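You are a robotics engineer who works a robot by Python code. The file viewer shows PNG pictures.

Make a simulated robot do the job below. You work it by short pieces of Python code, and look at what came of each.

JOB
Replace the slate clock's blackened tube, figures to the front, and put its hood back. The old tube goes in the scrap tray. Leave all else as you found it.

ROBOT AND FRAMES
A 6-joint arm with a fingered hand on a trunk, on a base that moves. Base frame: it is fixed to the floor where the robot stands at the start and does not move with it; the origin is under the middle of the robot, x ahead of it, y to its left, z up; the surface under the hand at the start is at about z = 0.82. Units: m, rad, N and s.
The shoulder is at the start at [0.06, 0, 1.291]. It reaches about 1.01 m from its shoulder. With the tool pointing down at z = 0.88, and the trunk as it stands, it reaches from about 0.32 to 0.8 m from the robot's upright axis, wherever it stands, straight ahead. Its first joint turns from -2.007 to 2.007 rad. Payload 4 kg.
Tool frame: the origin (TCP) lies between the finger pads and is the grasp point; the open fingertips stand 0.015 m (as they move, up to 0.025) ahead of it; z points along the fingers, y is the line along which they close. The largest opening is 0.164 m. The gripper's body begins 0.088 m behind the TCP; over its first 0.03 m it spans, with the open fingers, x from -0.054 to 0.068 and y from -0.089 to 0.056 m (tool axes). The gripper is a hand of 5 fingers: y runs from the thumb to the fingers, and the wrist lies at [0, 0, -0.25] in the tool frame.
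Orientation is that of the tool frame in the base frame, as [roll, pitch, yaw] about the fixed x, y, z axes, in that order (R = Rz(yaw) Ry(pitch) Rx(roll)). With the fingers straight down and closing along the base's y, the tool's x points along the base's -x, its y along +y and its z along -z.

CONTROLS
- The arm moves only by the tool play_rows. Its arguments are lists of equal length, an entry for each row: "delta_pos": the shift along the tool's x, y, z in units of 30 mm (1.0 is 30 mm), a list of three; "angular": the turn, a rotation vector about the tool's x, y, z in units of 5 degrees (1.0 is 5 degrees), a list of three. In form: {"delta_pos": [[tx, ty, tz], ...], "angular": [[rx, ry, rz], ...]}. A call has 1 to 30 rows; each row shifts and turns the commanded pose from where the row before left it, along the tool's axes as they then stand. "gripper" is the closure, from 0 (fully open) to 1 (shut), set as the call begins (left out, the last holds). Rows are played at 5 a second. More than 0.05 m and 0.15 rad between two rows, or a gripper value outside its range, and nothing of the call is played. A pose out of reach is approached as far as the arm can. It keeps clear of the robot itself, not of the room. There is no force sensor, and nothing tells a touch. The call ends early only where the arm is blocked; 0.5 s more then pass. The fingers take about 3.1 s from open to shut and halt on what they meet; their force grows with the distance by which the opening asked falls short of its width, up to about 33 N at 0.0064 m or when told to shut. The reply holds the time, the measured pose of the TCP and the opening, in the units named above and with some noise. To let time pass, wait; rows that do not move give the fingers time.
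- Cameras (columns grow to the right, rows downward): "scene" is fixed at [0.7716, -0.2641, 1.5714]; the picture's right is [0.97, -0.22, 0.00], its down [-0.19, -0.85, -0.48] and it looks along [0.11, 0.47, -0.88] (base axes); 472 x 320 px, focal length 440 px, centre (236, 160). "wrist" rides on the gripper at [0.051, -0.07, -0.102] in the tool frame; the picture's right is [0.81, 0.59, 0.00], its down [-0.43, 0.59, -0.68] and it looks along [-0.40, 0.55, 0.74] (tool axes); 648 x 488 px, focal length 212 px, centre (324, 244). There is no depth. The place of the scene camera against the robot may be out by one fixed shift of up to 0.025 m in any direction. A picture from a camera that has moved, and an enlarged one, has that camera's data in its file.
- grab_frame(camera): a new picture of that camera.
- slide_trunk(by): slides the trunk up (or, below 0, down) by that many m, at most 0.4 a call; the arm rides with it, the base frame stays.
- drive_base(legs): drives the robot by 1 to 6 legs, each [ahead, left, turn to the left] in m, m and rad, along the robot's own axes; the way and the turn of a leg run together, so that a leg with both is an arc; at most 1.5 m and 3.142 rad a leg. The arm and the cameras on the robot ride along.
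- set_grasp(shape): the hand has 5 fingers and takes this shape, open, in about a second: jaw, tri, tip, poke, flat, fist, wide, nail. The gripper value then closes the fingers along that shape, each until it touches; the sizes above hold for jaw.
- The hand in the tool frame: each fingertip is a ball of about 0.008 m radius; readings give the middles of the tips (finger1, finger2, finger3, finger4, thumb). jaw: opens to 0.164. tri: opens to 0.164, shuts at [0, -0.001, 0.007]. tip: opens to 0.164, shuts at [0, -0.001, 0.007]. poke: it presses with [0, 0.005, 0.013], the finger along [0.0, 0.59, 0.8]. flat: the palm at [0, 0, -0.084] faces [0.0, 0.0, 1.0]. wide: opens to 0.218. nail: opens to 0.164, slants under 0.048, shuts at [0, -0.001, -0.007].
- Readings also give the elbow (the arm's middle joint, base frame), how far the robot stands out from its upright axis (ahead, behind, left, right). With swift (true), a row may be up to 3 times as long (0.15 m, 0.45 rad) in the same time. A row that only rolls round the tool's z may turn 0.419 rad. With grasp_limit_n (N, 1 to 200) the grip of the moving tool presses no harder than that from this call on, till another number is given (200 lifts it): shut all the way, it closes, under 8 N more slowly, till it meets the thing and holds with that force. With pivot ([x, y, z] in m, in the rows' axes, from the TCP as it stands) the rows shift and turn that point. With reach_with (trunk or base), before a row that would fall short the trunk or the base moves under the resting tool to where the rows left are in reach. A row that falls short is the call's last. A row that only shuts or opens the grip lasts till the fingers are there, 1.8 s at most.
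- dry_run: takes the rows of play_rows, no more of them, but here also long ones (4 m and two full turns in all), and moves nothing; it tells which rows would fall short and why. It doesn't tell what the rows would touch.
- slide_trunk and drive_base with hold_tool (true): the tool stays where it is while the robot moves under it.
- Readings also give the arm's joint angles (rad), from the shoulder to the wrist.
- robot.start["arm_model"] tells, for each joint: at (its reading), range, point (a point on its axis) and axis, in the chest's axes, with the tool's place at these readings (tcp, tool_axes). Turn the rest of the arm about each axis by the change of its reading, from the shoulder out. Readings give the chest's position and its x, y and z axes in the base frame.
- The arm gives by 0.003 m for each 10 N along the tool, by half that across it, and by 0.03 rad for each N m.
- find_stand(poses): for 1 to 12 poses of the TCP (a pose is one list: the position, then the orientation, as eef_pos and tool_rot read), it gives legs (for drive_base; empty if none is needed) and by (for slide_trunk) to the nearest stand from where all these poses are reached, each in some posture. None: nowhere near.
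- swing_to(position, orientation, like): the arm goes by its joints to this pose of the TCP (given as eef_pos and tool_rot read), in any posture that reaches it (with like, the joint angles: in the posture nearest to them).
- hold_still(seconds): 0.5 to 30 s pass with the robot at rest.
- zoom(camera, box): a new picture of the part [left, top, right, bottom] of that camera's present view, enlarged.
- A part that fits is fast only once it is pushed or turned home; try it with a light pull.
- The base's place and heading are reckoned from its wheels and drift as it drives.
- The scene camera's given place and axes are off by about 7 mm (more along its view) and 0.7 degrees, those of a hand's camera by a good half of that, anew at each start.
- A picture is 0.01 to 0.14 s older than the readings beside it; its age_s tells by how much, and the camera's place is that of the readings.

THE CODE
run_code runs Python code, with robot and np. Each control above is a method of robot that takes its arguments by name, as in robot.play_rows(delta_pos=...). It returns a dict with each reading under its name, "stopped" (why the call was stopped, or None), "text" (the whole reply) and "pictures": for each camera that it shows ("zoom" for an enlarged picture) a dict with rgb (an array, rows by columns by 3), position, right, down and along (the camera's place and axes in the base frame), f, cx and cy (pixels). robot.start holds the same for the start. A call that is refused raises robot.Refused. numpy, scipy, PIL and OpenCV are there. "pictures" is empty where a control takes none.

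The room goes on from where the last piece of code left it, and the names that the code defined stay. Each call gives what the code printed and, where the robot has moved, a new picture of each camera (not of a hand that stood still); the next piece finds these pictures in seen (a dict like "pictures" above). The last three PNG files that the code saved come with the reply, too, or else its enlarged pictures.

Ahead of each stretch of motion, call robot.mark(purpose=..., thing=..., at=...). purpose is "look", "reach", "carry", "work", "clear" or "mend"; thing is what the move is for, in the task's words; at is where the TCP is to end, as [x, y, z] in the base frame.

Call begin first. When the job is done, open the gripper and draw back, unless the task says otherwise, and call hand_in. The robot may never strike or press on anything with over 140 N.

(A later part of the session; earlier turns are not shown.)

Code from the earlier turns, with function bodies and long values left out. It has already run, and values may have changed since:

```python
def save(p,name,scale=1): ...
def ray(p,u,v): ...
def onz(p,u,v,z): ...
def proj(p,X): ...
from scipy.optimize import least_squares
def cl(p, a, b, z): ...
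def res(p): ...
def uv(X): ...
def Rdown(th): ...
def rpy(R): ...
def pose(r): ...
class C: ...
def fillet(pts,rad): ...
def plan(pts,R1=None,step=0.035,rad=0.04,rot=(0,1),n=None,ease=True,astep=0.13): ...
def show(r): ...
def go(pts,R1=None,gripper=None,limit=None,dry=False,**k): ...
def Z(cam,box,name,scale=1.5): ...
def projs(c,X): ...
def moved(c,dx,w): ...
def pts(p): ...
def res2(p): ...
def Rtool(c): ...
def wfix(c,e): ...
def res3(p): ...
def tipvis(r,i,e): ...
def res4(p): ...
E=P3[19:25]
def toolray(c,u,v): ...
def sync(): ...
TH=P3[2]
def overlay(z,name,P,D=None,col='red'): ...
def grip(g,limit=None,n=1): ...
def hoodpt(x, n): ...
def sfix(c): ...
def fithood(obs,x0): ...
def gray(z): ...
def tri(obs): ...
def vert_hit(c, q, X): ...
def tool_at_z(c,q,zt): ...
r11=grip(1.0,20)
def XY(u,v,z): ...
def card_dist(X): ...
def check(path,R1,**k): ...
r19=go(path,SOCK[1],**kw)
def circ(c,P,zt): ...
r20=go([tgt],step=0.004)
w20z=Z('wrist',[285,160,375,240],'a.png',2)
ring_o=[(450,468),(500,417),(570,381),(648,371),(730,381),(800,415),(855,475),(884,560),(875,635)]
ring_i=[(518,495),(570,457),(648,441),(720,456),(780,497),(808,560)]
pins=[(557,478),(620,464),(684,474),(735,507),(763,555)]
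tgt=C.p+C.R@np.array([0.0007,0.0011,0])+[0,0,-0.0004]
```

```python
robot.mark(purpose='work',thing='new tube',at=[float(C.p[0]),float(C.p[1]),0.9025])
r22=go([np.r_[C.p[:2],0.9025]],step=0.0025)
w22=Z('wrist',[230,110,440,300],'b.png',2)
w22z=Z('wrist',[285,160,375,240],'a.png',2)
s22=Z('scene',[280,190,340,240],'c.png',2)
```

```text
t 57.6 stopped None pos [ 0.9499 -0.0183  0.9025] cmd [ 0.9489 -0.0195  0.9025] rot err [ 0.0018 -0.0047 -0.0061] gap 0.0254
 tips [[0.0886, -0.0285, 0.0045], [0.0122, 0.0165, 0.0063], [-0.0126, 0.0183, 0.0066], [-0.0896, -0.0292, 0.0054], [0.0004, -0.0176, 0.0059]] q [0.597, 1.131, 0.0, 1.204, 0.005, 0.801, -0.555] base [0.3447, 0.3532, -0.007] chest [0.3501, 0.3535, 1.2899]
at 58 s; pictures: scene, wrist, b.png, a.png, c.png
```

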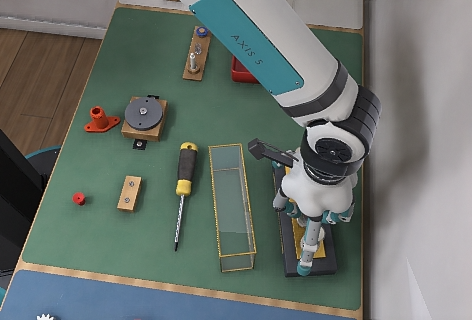

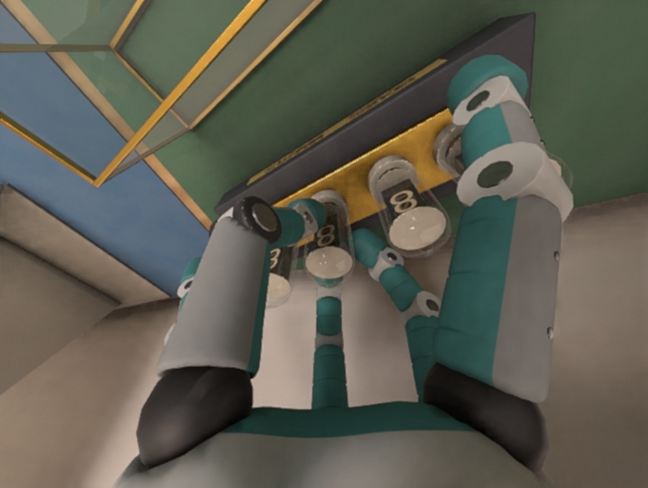

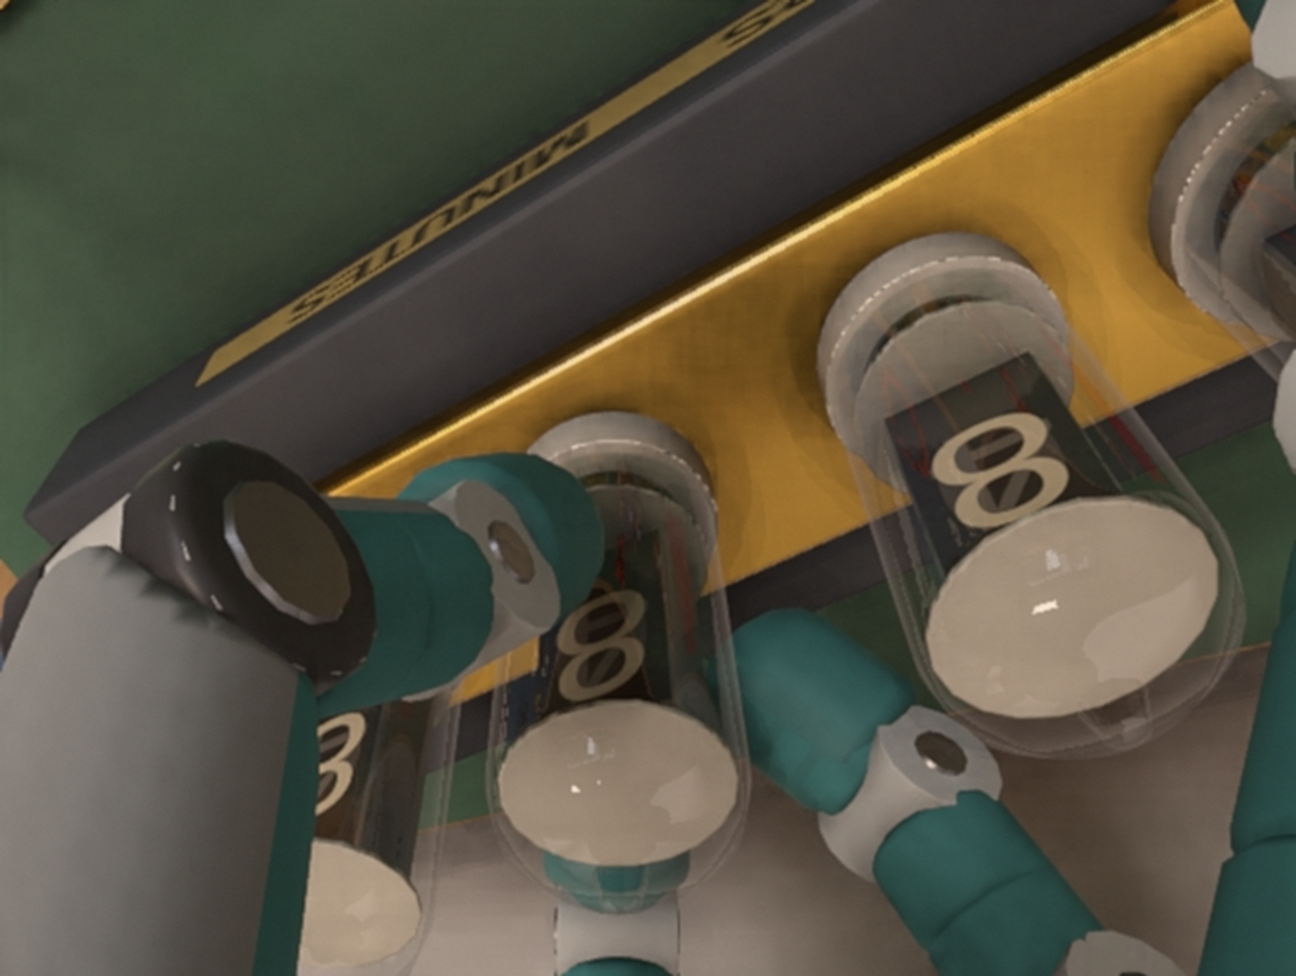

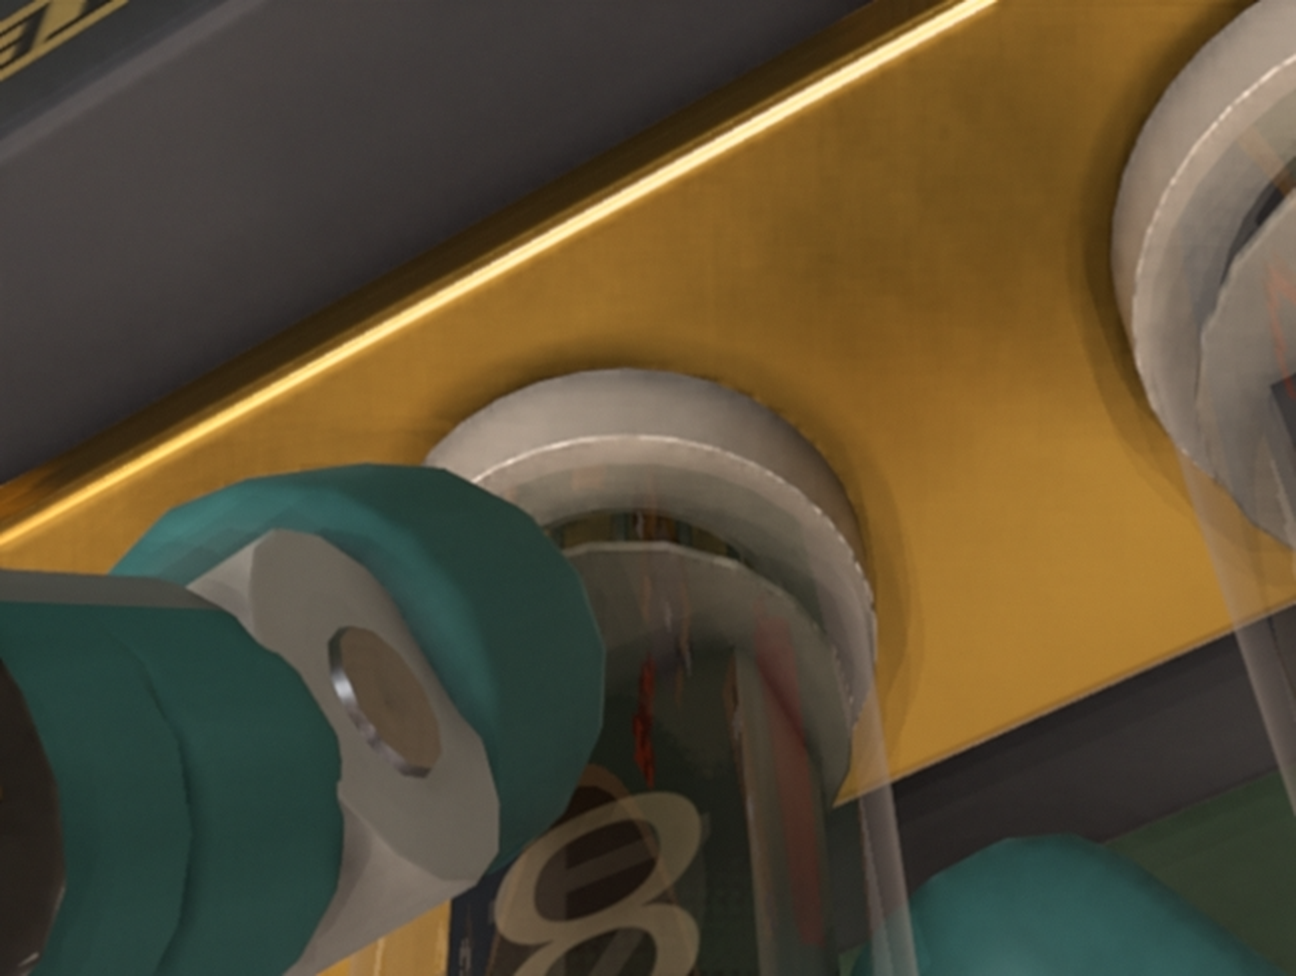

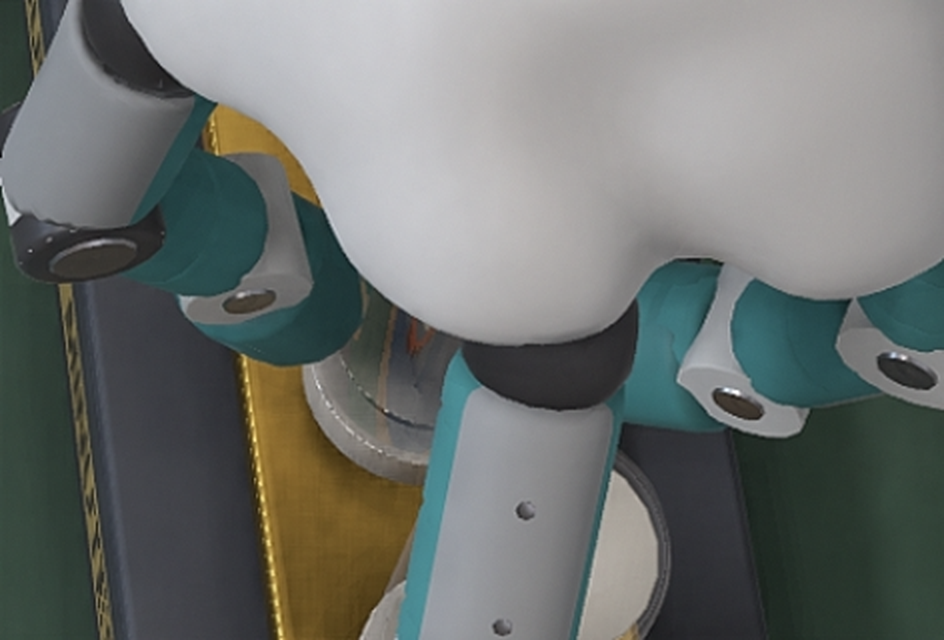

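```python
def fitc(c,P,r,z0):
    f=least_squares(lambda x:[np.hypot(*(tool_at_z(c,q,x[2])[:2]-x[:2]))-r for q in P],[0,0,z0]);return f.x.round(4)
zr=0.9025-0.8705;zd=0.9025-0.9191
print('ring new',circ(w22z,[(476,478),(540,447),(630,435),(720,448),(800,495),(855,565),(876,640)],zr)[:2])
print('ring T2',circ(w22,[(826,380),(840,325),(885,275),(950,257),(1005,267),(1050,305),(1068,345)],zr)[:2])
print('udisc new',circ(w22,[(498,785),(525,735),(618,701),(705,728),(737,780),(710,835),(618,866),(530,838)],zd)[:2])
print('udisc T2',circ(w22,[(927,640),(950,570),(1030,515),(1120,498),(1190,520),(1218,575),(1180,660),(1100,708),(1020,717),(955,695)],zd)[:2])
print('ldisc new',circ(w22z,[(565,550),(620,543),(690,551),(790,598),(838,657),(852,712),(842,775)],0.026)[:2])
print('ldisc T2',circ(w22,[(857,405),(880,350),(920,317),(975,301),(1025,312),(1060,345),(1073,395)],0.026)[:2])
w22n=Z('wrist',[360,140,450,230],'a.png',2)
w22m=Z('wrist',[285,190,375,280],'b.png',2)
```

```text
ring new (array([-0.0008, -0.    ,  0.0152]), np.float64(0.00012))
ring T2 (array([0.0479, 0.0049, 0.0152]), np.float64(0.00075))
udisc new (array([-0.0015,  0.001 ,  0.0135]), np.float64(0.0003))
udisc T2 (array([0.0483, 0.0066, 0.0137]), np.float64(0.00037))
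ldisc new (array([-0.0016,  0.0013,  0.0134]), np.float64(9e-05))
ldisc T2 (array([0.0482, 0.0068, 0.0134]), np.float64(0.00045))
at 58 s; pictures: a.png, b.png
```

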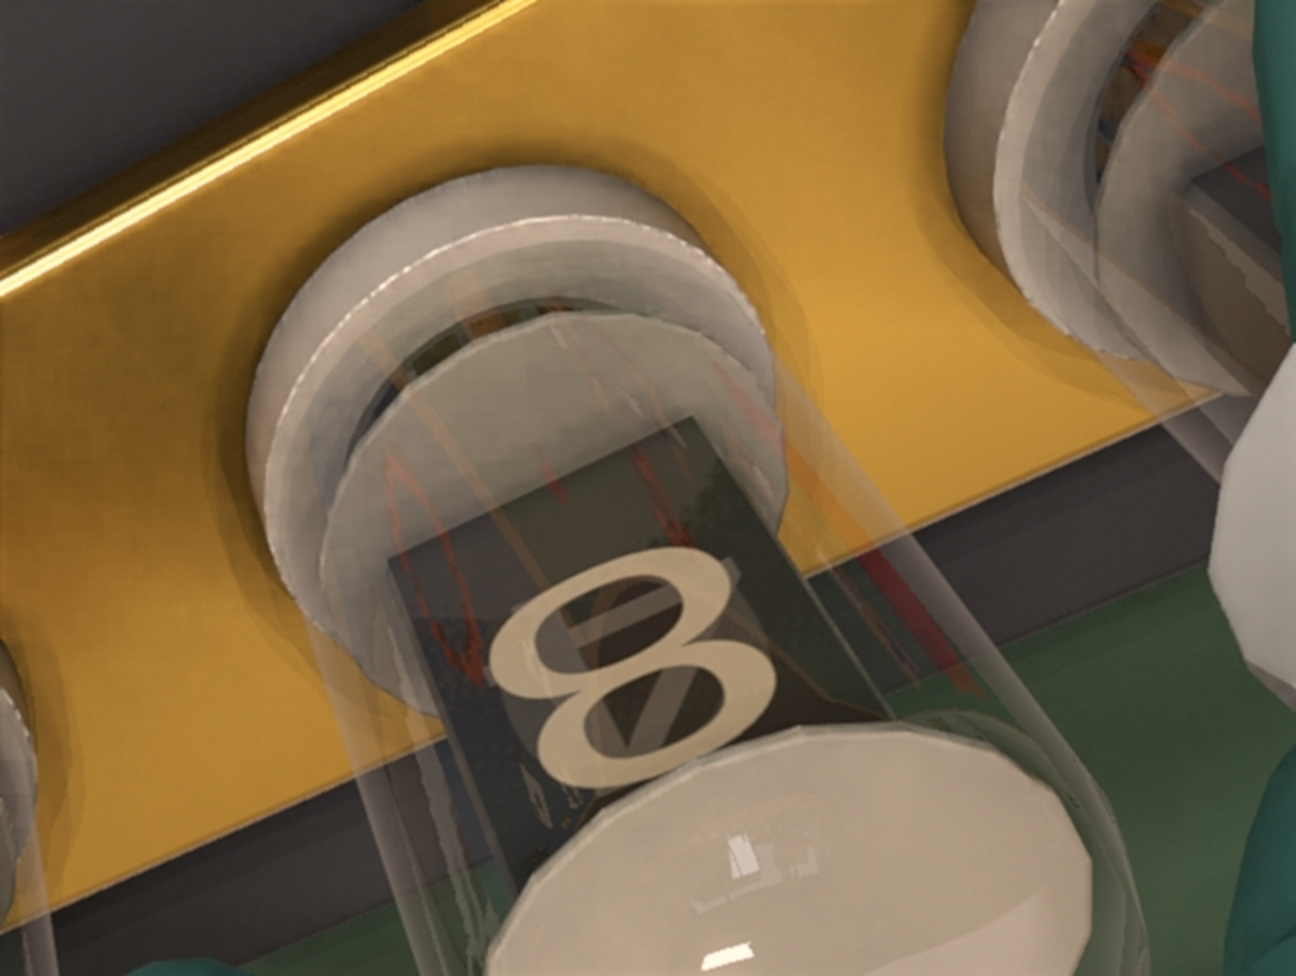

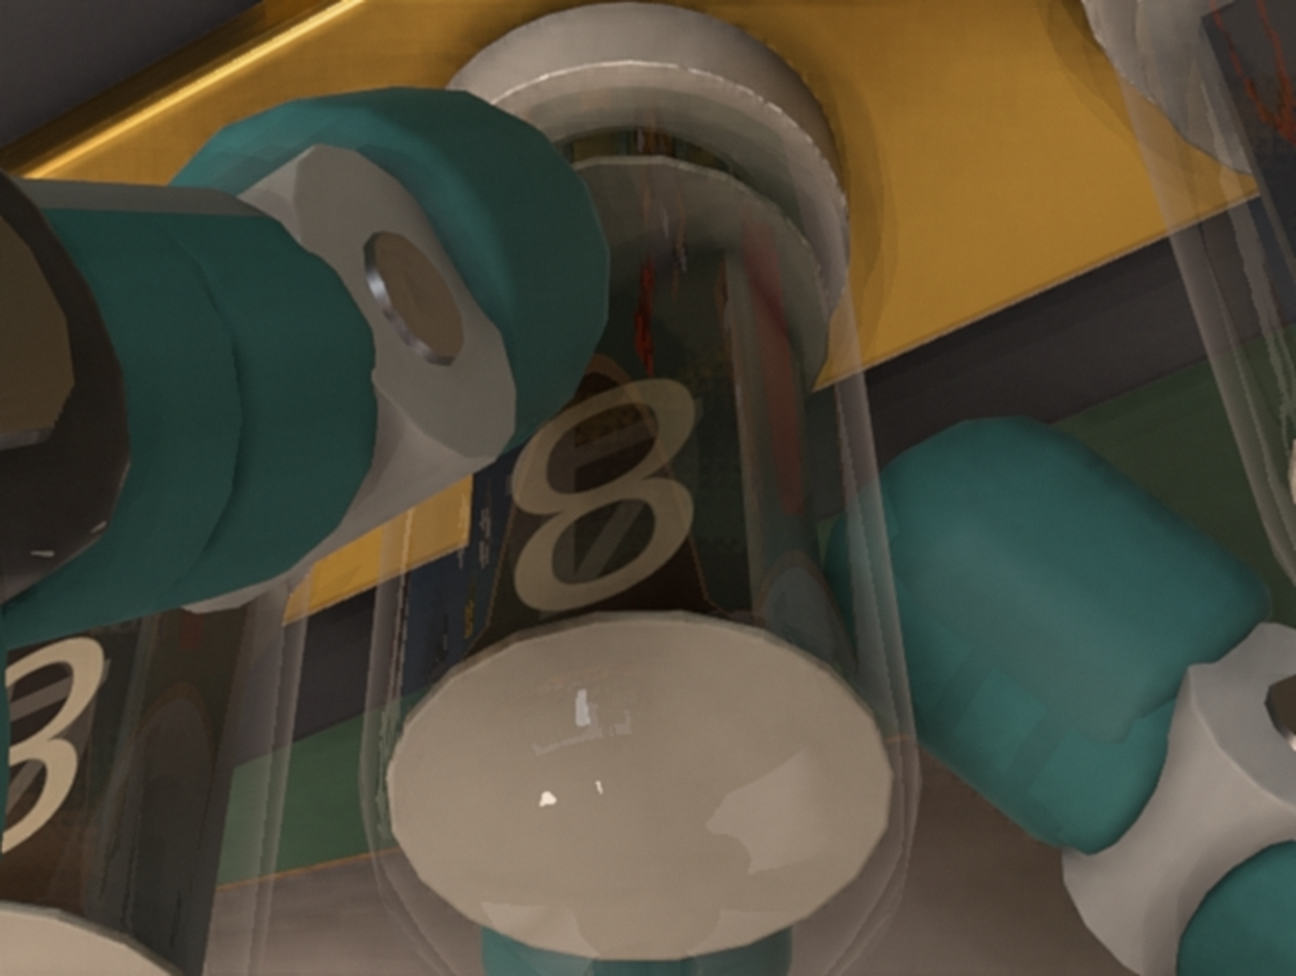

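```python
r23=go([np.r_[C.p[:2],0.9003]],n=2)
w23z=Z('wrist',[285,160,375,240],'a.png',2)
r24=go([np.r_[C.p[:2],0.9048]],n=4,gripper=1.0,limit=2,ease=False)
w24z=Z('wrist',[285,160,375,240],'b.png',2)
```

```text
t 58.2 stopped None pos [ 0.95   -0.0183  0.9022] cmd [ 0.9489 -0.0195  0.9003] rot err [-0.0002 -0.0046 -0.0061] gap 0.0251
 tips [[0.0886, -0.0285, 0.0045], [0.0122, 0.0165, 0.0063], [-0.012, 0.0179, 0.0046], [-0.0896, -0.0292, 0.0054], [0.0004, -0.0176, 0.0059]] q [0.595, 1.134, 0.0, 1.201, 0.003, 0.801, -0.553] base [0.3446, 0.3532, -0.007] chest [0.3493, 0.3555, 1.2909]
t 59.5 stopped None pos [ 0.9504 -0.0186  0.9029] cmd [ 0.9489 -0.0195  0.9048] rot err [ 0.0019 -0.0027 -0.0051] gap 0.0239
 tips [[0.0982, -0.0316, -0.0003], [0.0133, 0.0178, 0.0067], [-0.0127, 0.0195, 0.0061], [-0.0998, -0.0315, 0.0001], [0.0005, -0.0192, 0.0067]] q [0.595, 1.131, 0.0, 1.204, 0.003, 0.805, -0.553] base [0.3447, 0.3532, -0.007] chest [0.3498, 0.3552, 1.2908]
at 59 s; pictures: scene, wrist, a.png, b.png
```

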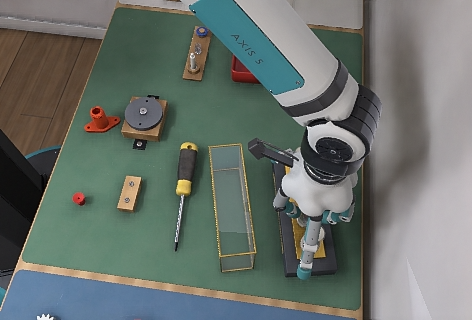

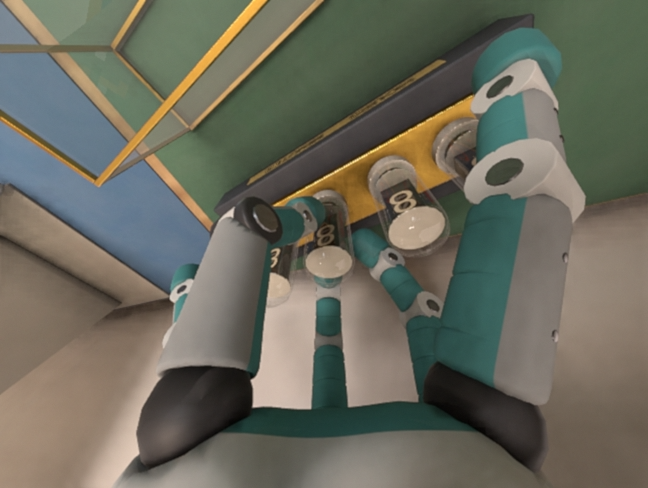

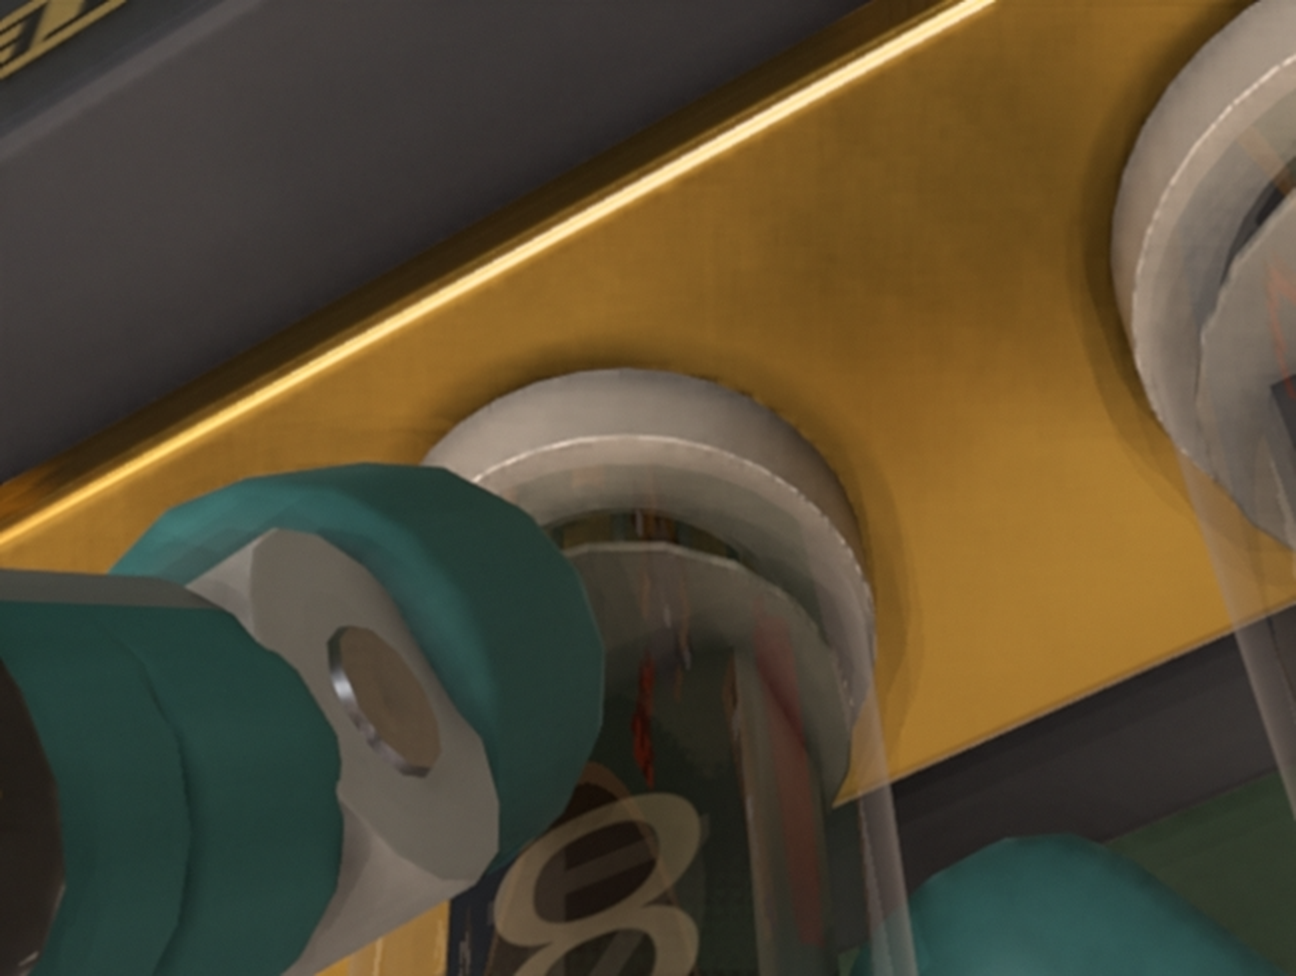

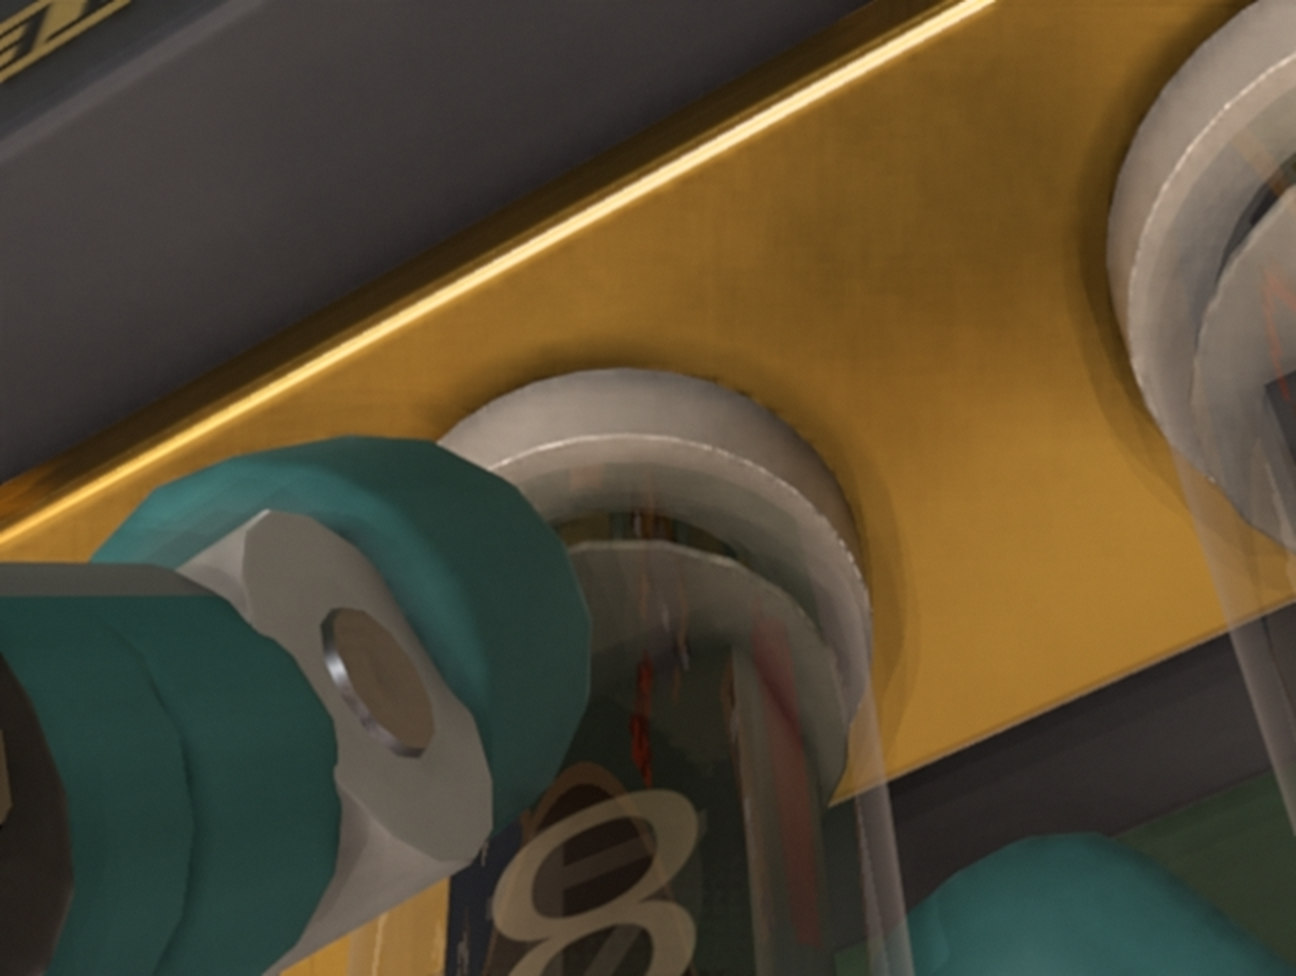

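```python
robot.mark(purpose='work',thing='new tube (light pull)',at=[float(C.p[0]),float(C.p[1]),0.909])
r25=go([np.r_[C.p[:2],0.909]],n=6)
w25z=Z('wrist',[285,160,375,240],'a.png',2)
w25=Z('wrist',[230,110,440,300],'b.png',2)
```

```text
t 61.0 stopped None pos [ 0.9494 -0.0174  0.9068] cmd [ 0.9489 -0.0195  0.909 ] rot err [ 0.003   0.0004 -0.0041] gap 0.0245
 tips [[0.1046, -0.0343, -0.0055], [0.0133, 0.0178, 0.0067], [-0.0146, 0.0192, 0.0066], [-0.1036, -0.0344, -0.005], [0.0005, -0.0192, 0.0067]] q [0.595, 1.122, 0.0, 1.21, 0.003, 0.808, -0.553] base [0.3447, 0.3533, -0.007] chest [0.3508, 0.3536, 1.2899]
at 61 s; pictures: scene, wrist, a.png, b.png
```

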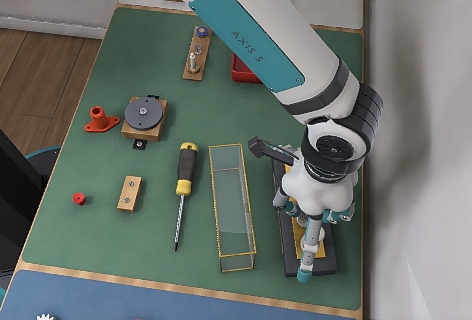

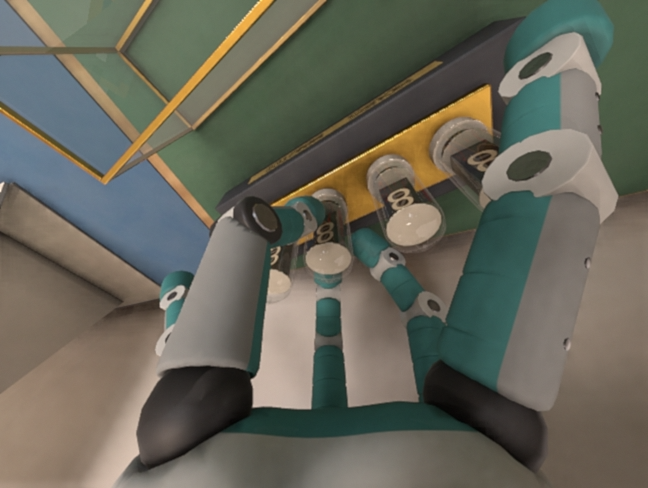

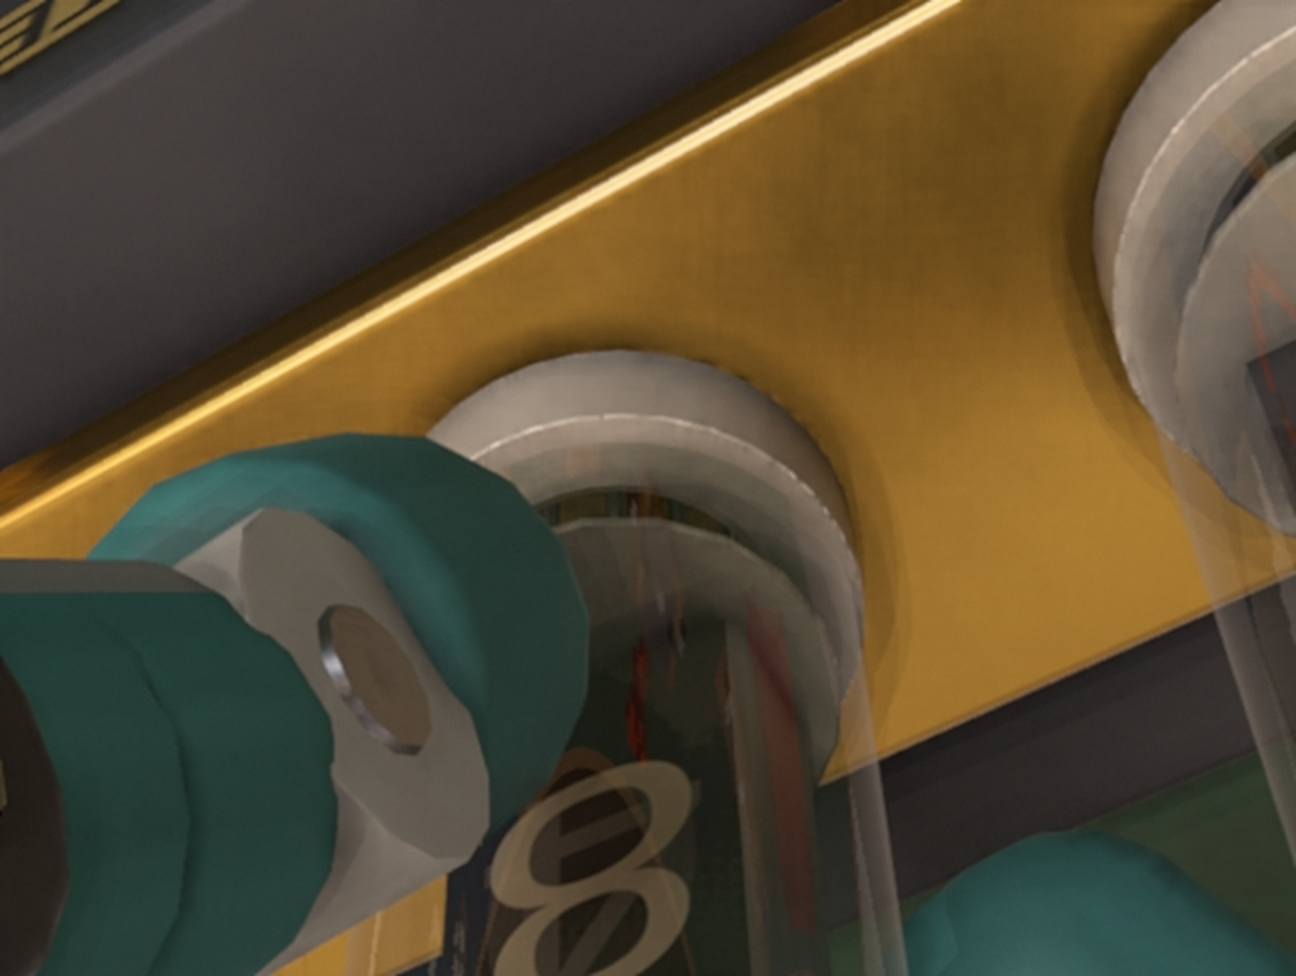

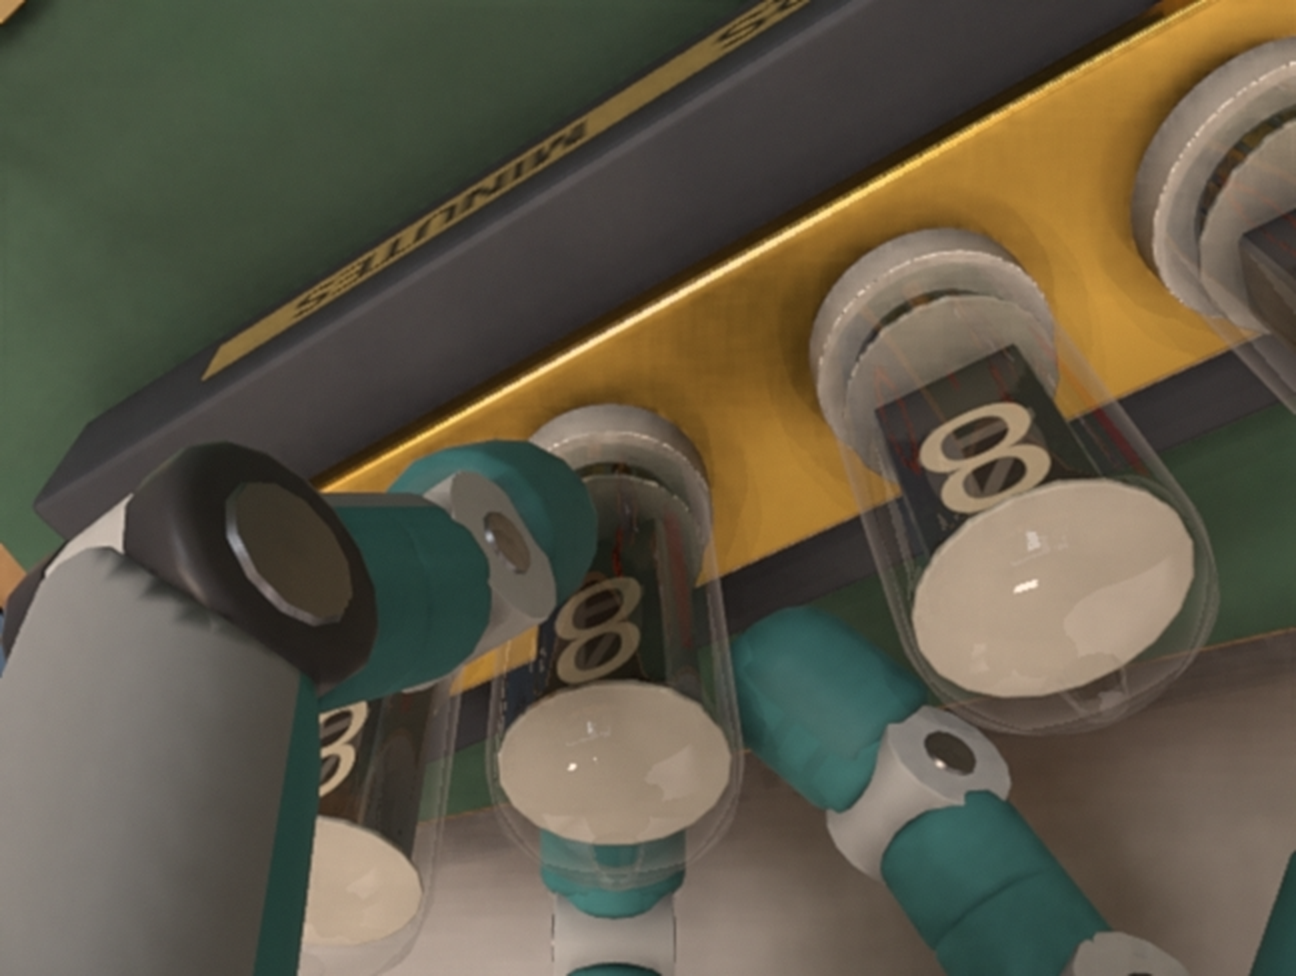

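```python
s26a=Z('scene',[195,135,265,182],'a.png',2)
s26b=Z('scene',[203,235,273,282],'b.png',2)
w26=Z('wrist',[60,0,340,210],'c.png',2)
```

```text
at 61 s; pictures: a.png, b.png, c.png
```

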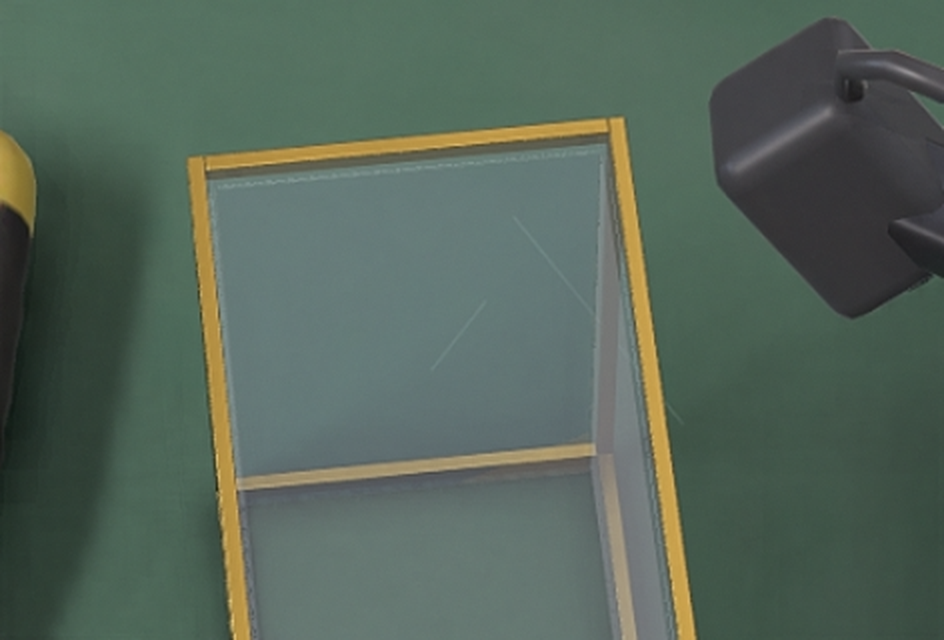

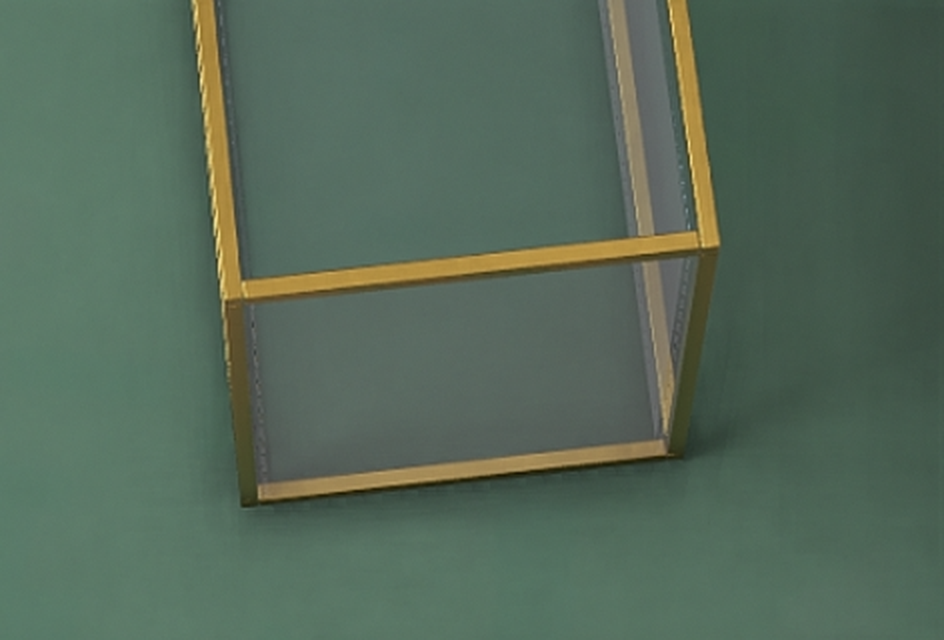

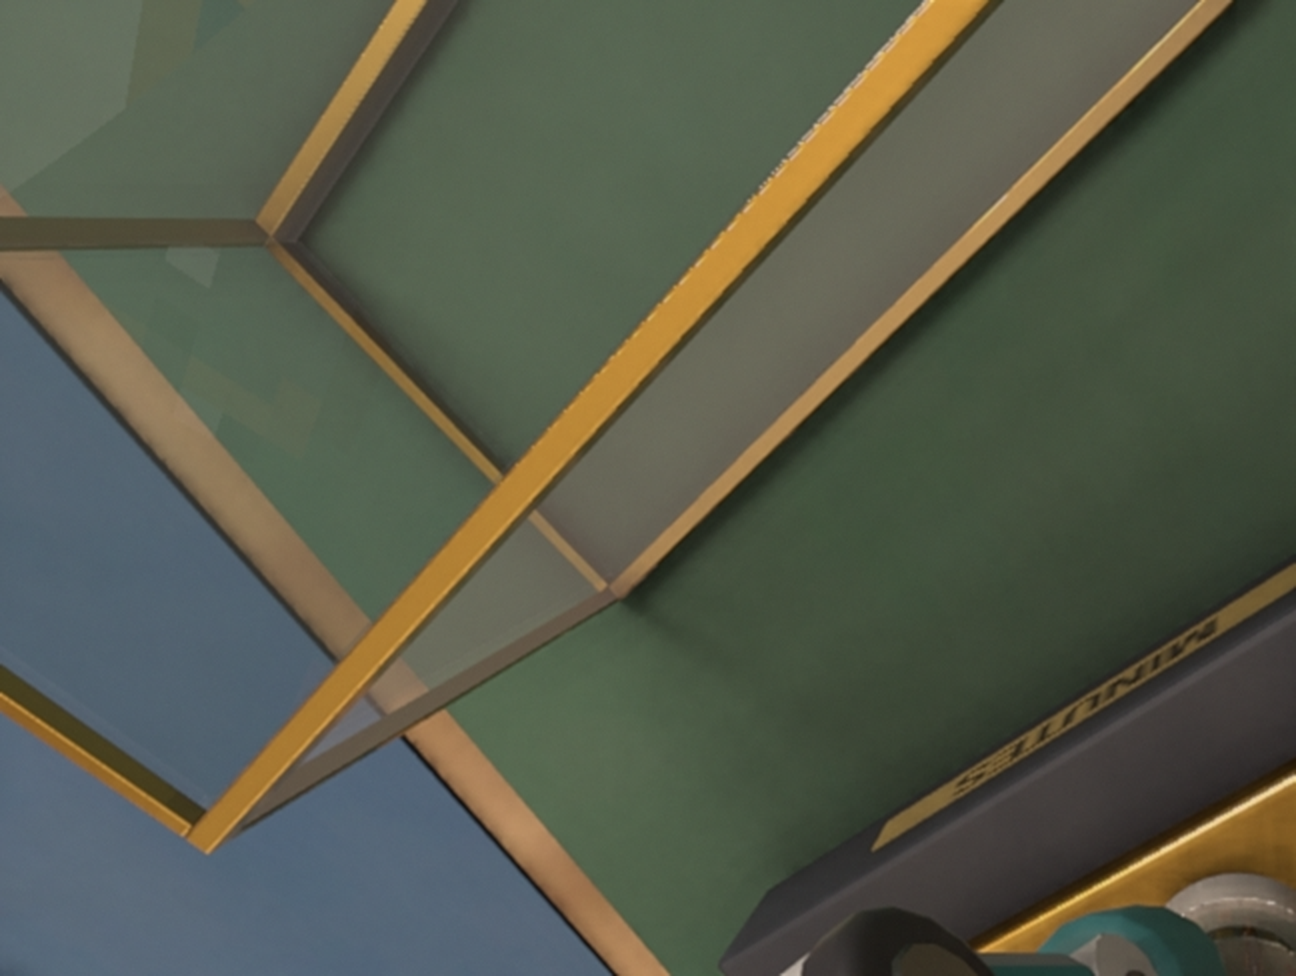

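```python
cw=wfix(w26,E)
xh=fithood([(sfix(s26a),(187,158),'htFL'),(sfix(s26a),(624,117),'htBL'),(sfix(s26b),(225,302),'htFR'),(sfix(s26b),(720,246),'htBR'),(sfix(s26b),(241,507),'hbFR'),(sfix(s26b),(685,456),'hbBR'),(cw,(207,855),'htBR'),(cw,(622,600),'hbBR')],np.r_[0.832,0.025,0.915,0,0,0.04])
yawH=TH+xh[5];RH2=Rdown(yawH)
HG2=np.r_[xh[:2]+0.003*np.array([np.cos(yawH),np.sin(yawH)])+[0,-0.0017],xh[2]-0.004+0.001];print(HG2,yawH)
robot.mark(purpose='clear',thing='new tube',at=[float(C.p[0]),float(C.p[1]),0.94])
r=grip(0.72,200)
robot.mark(purpose='reach',thing='hood of the slate clock',at=HG2.tolist())
r27=go([np.r_[C.p[:2],0.985],np.r_[HG2[:2],0.985],HG2+[0,0,0.03]],RH2,gripper=0.42,step=0.03,rad=[0.035,0.035],rot=(0.3,0.8))
w27a=Z('wrist',[340,0,520,180],'a.png',2)
w27b=Z('wrist',[195,150,405,360],'b.png',2)
s27=Z('scene',[268,140,358,280],'c.png',3)
```

```text
hood [ 0.8318  0.0262  0.9132  0.0027 -0.0066  0.0438] res [ -1.5  -2.5  -0.6  -2.2 -12.8  -1.5 -10.3   1.9  -2.9  -0.1  -3.9   3.3  10.5  12.3   3.2   9.7]
[0.83477087 0.02413937 0.91015704] -0.1148729756020313
t 62.7 stopped None pos [ 0.9489 -0.0175  0.9072] cmd [ 0.9489 -0.0195  0.909 ] rot err [ 0.002   0.0005 -0.0061] gap 0.0464
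 tips [[0.1112, -0.036, -0.0089], [0.0193, 0.0246, 0.0071], [-0.0192, 0.0244, 0.0068], [-0.1116, -0.036, -0.0084], [0.0001, -0.0312, 0.0066]] q [0.595, 1.122, 0.0, 1.21, 0.003, 0.81, -0.553] base [0.3447, 0.3532, -0.007] chest [0.3505, 0.3537, 1.2899]
t 65.0 stopped None pos [0.8353 0.0243 0.9389] cmd [0.8348 0.0241 0.9402] rot err [ 0.0094  0.0025 -0.0019] gap 0.0945
 tips [[0.1112, -0.036, -0.0089], [0.0339, 0.0439, 0.0059], [-0.0328, 0.0458, 0.007], [-0.1116, -0.036, -0.0084], [0.0004, -0.0545, 0.0058]] q [0.651, 0.813, 0.0, 1.742, 0.01, 0.592, -0.55] base [0.3447, 0.3532, -0.007] chest [0.3501, 0.3535, 1.2912]
at 65 s; pictures: scene, wrist, a.png, b.png, c.png
```

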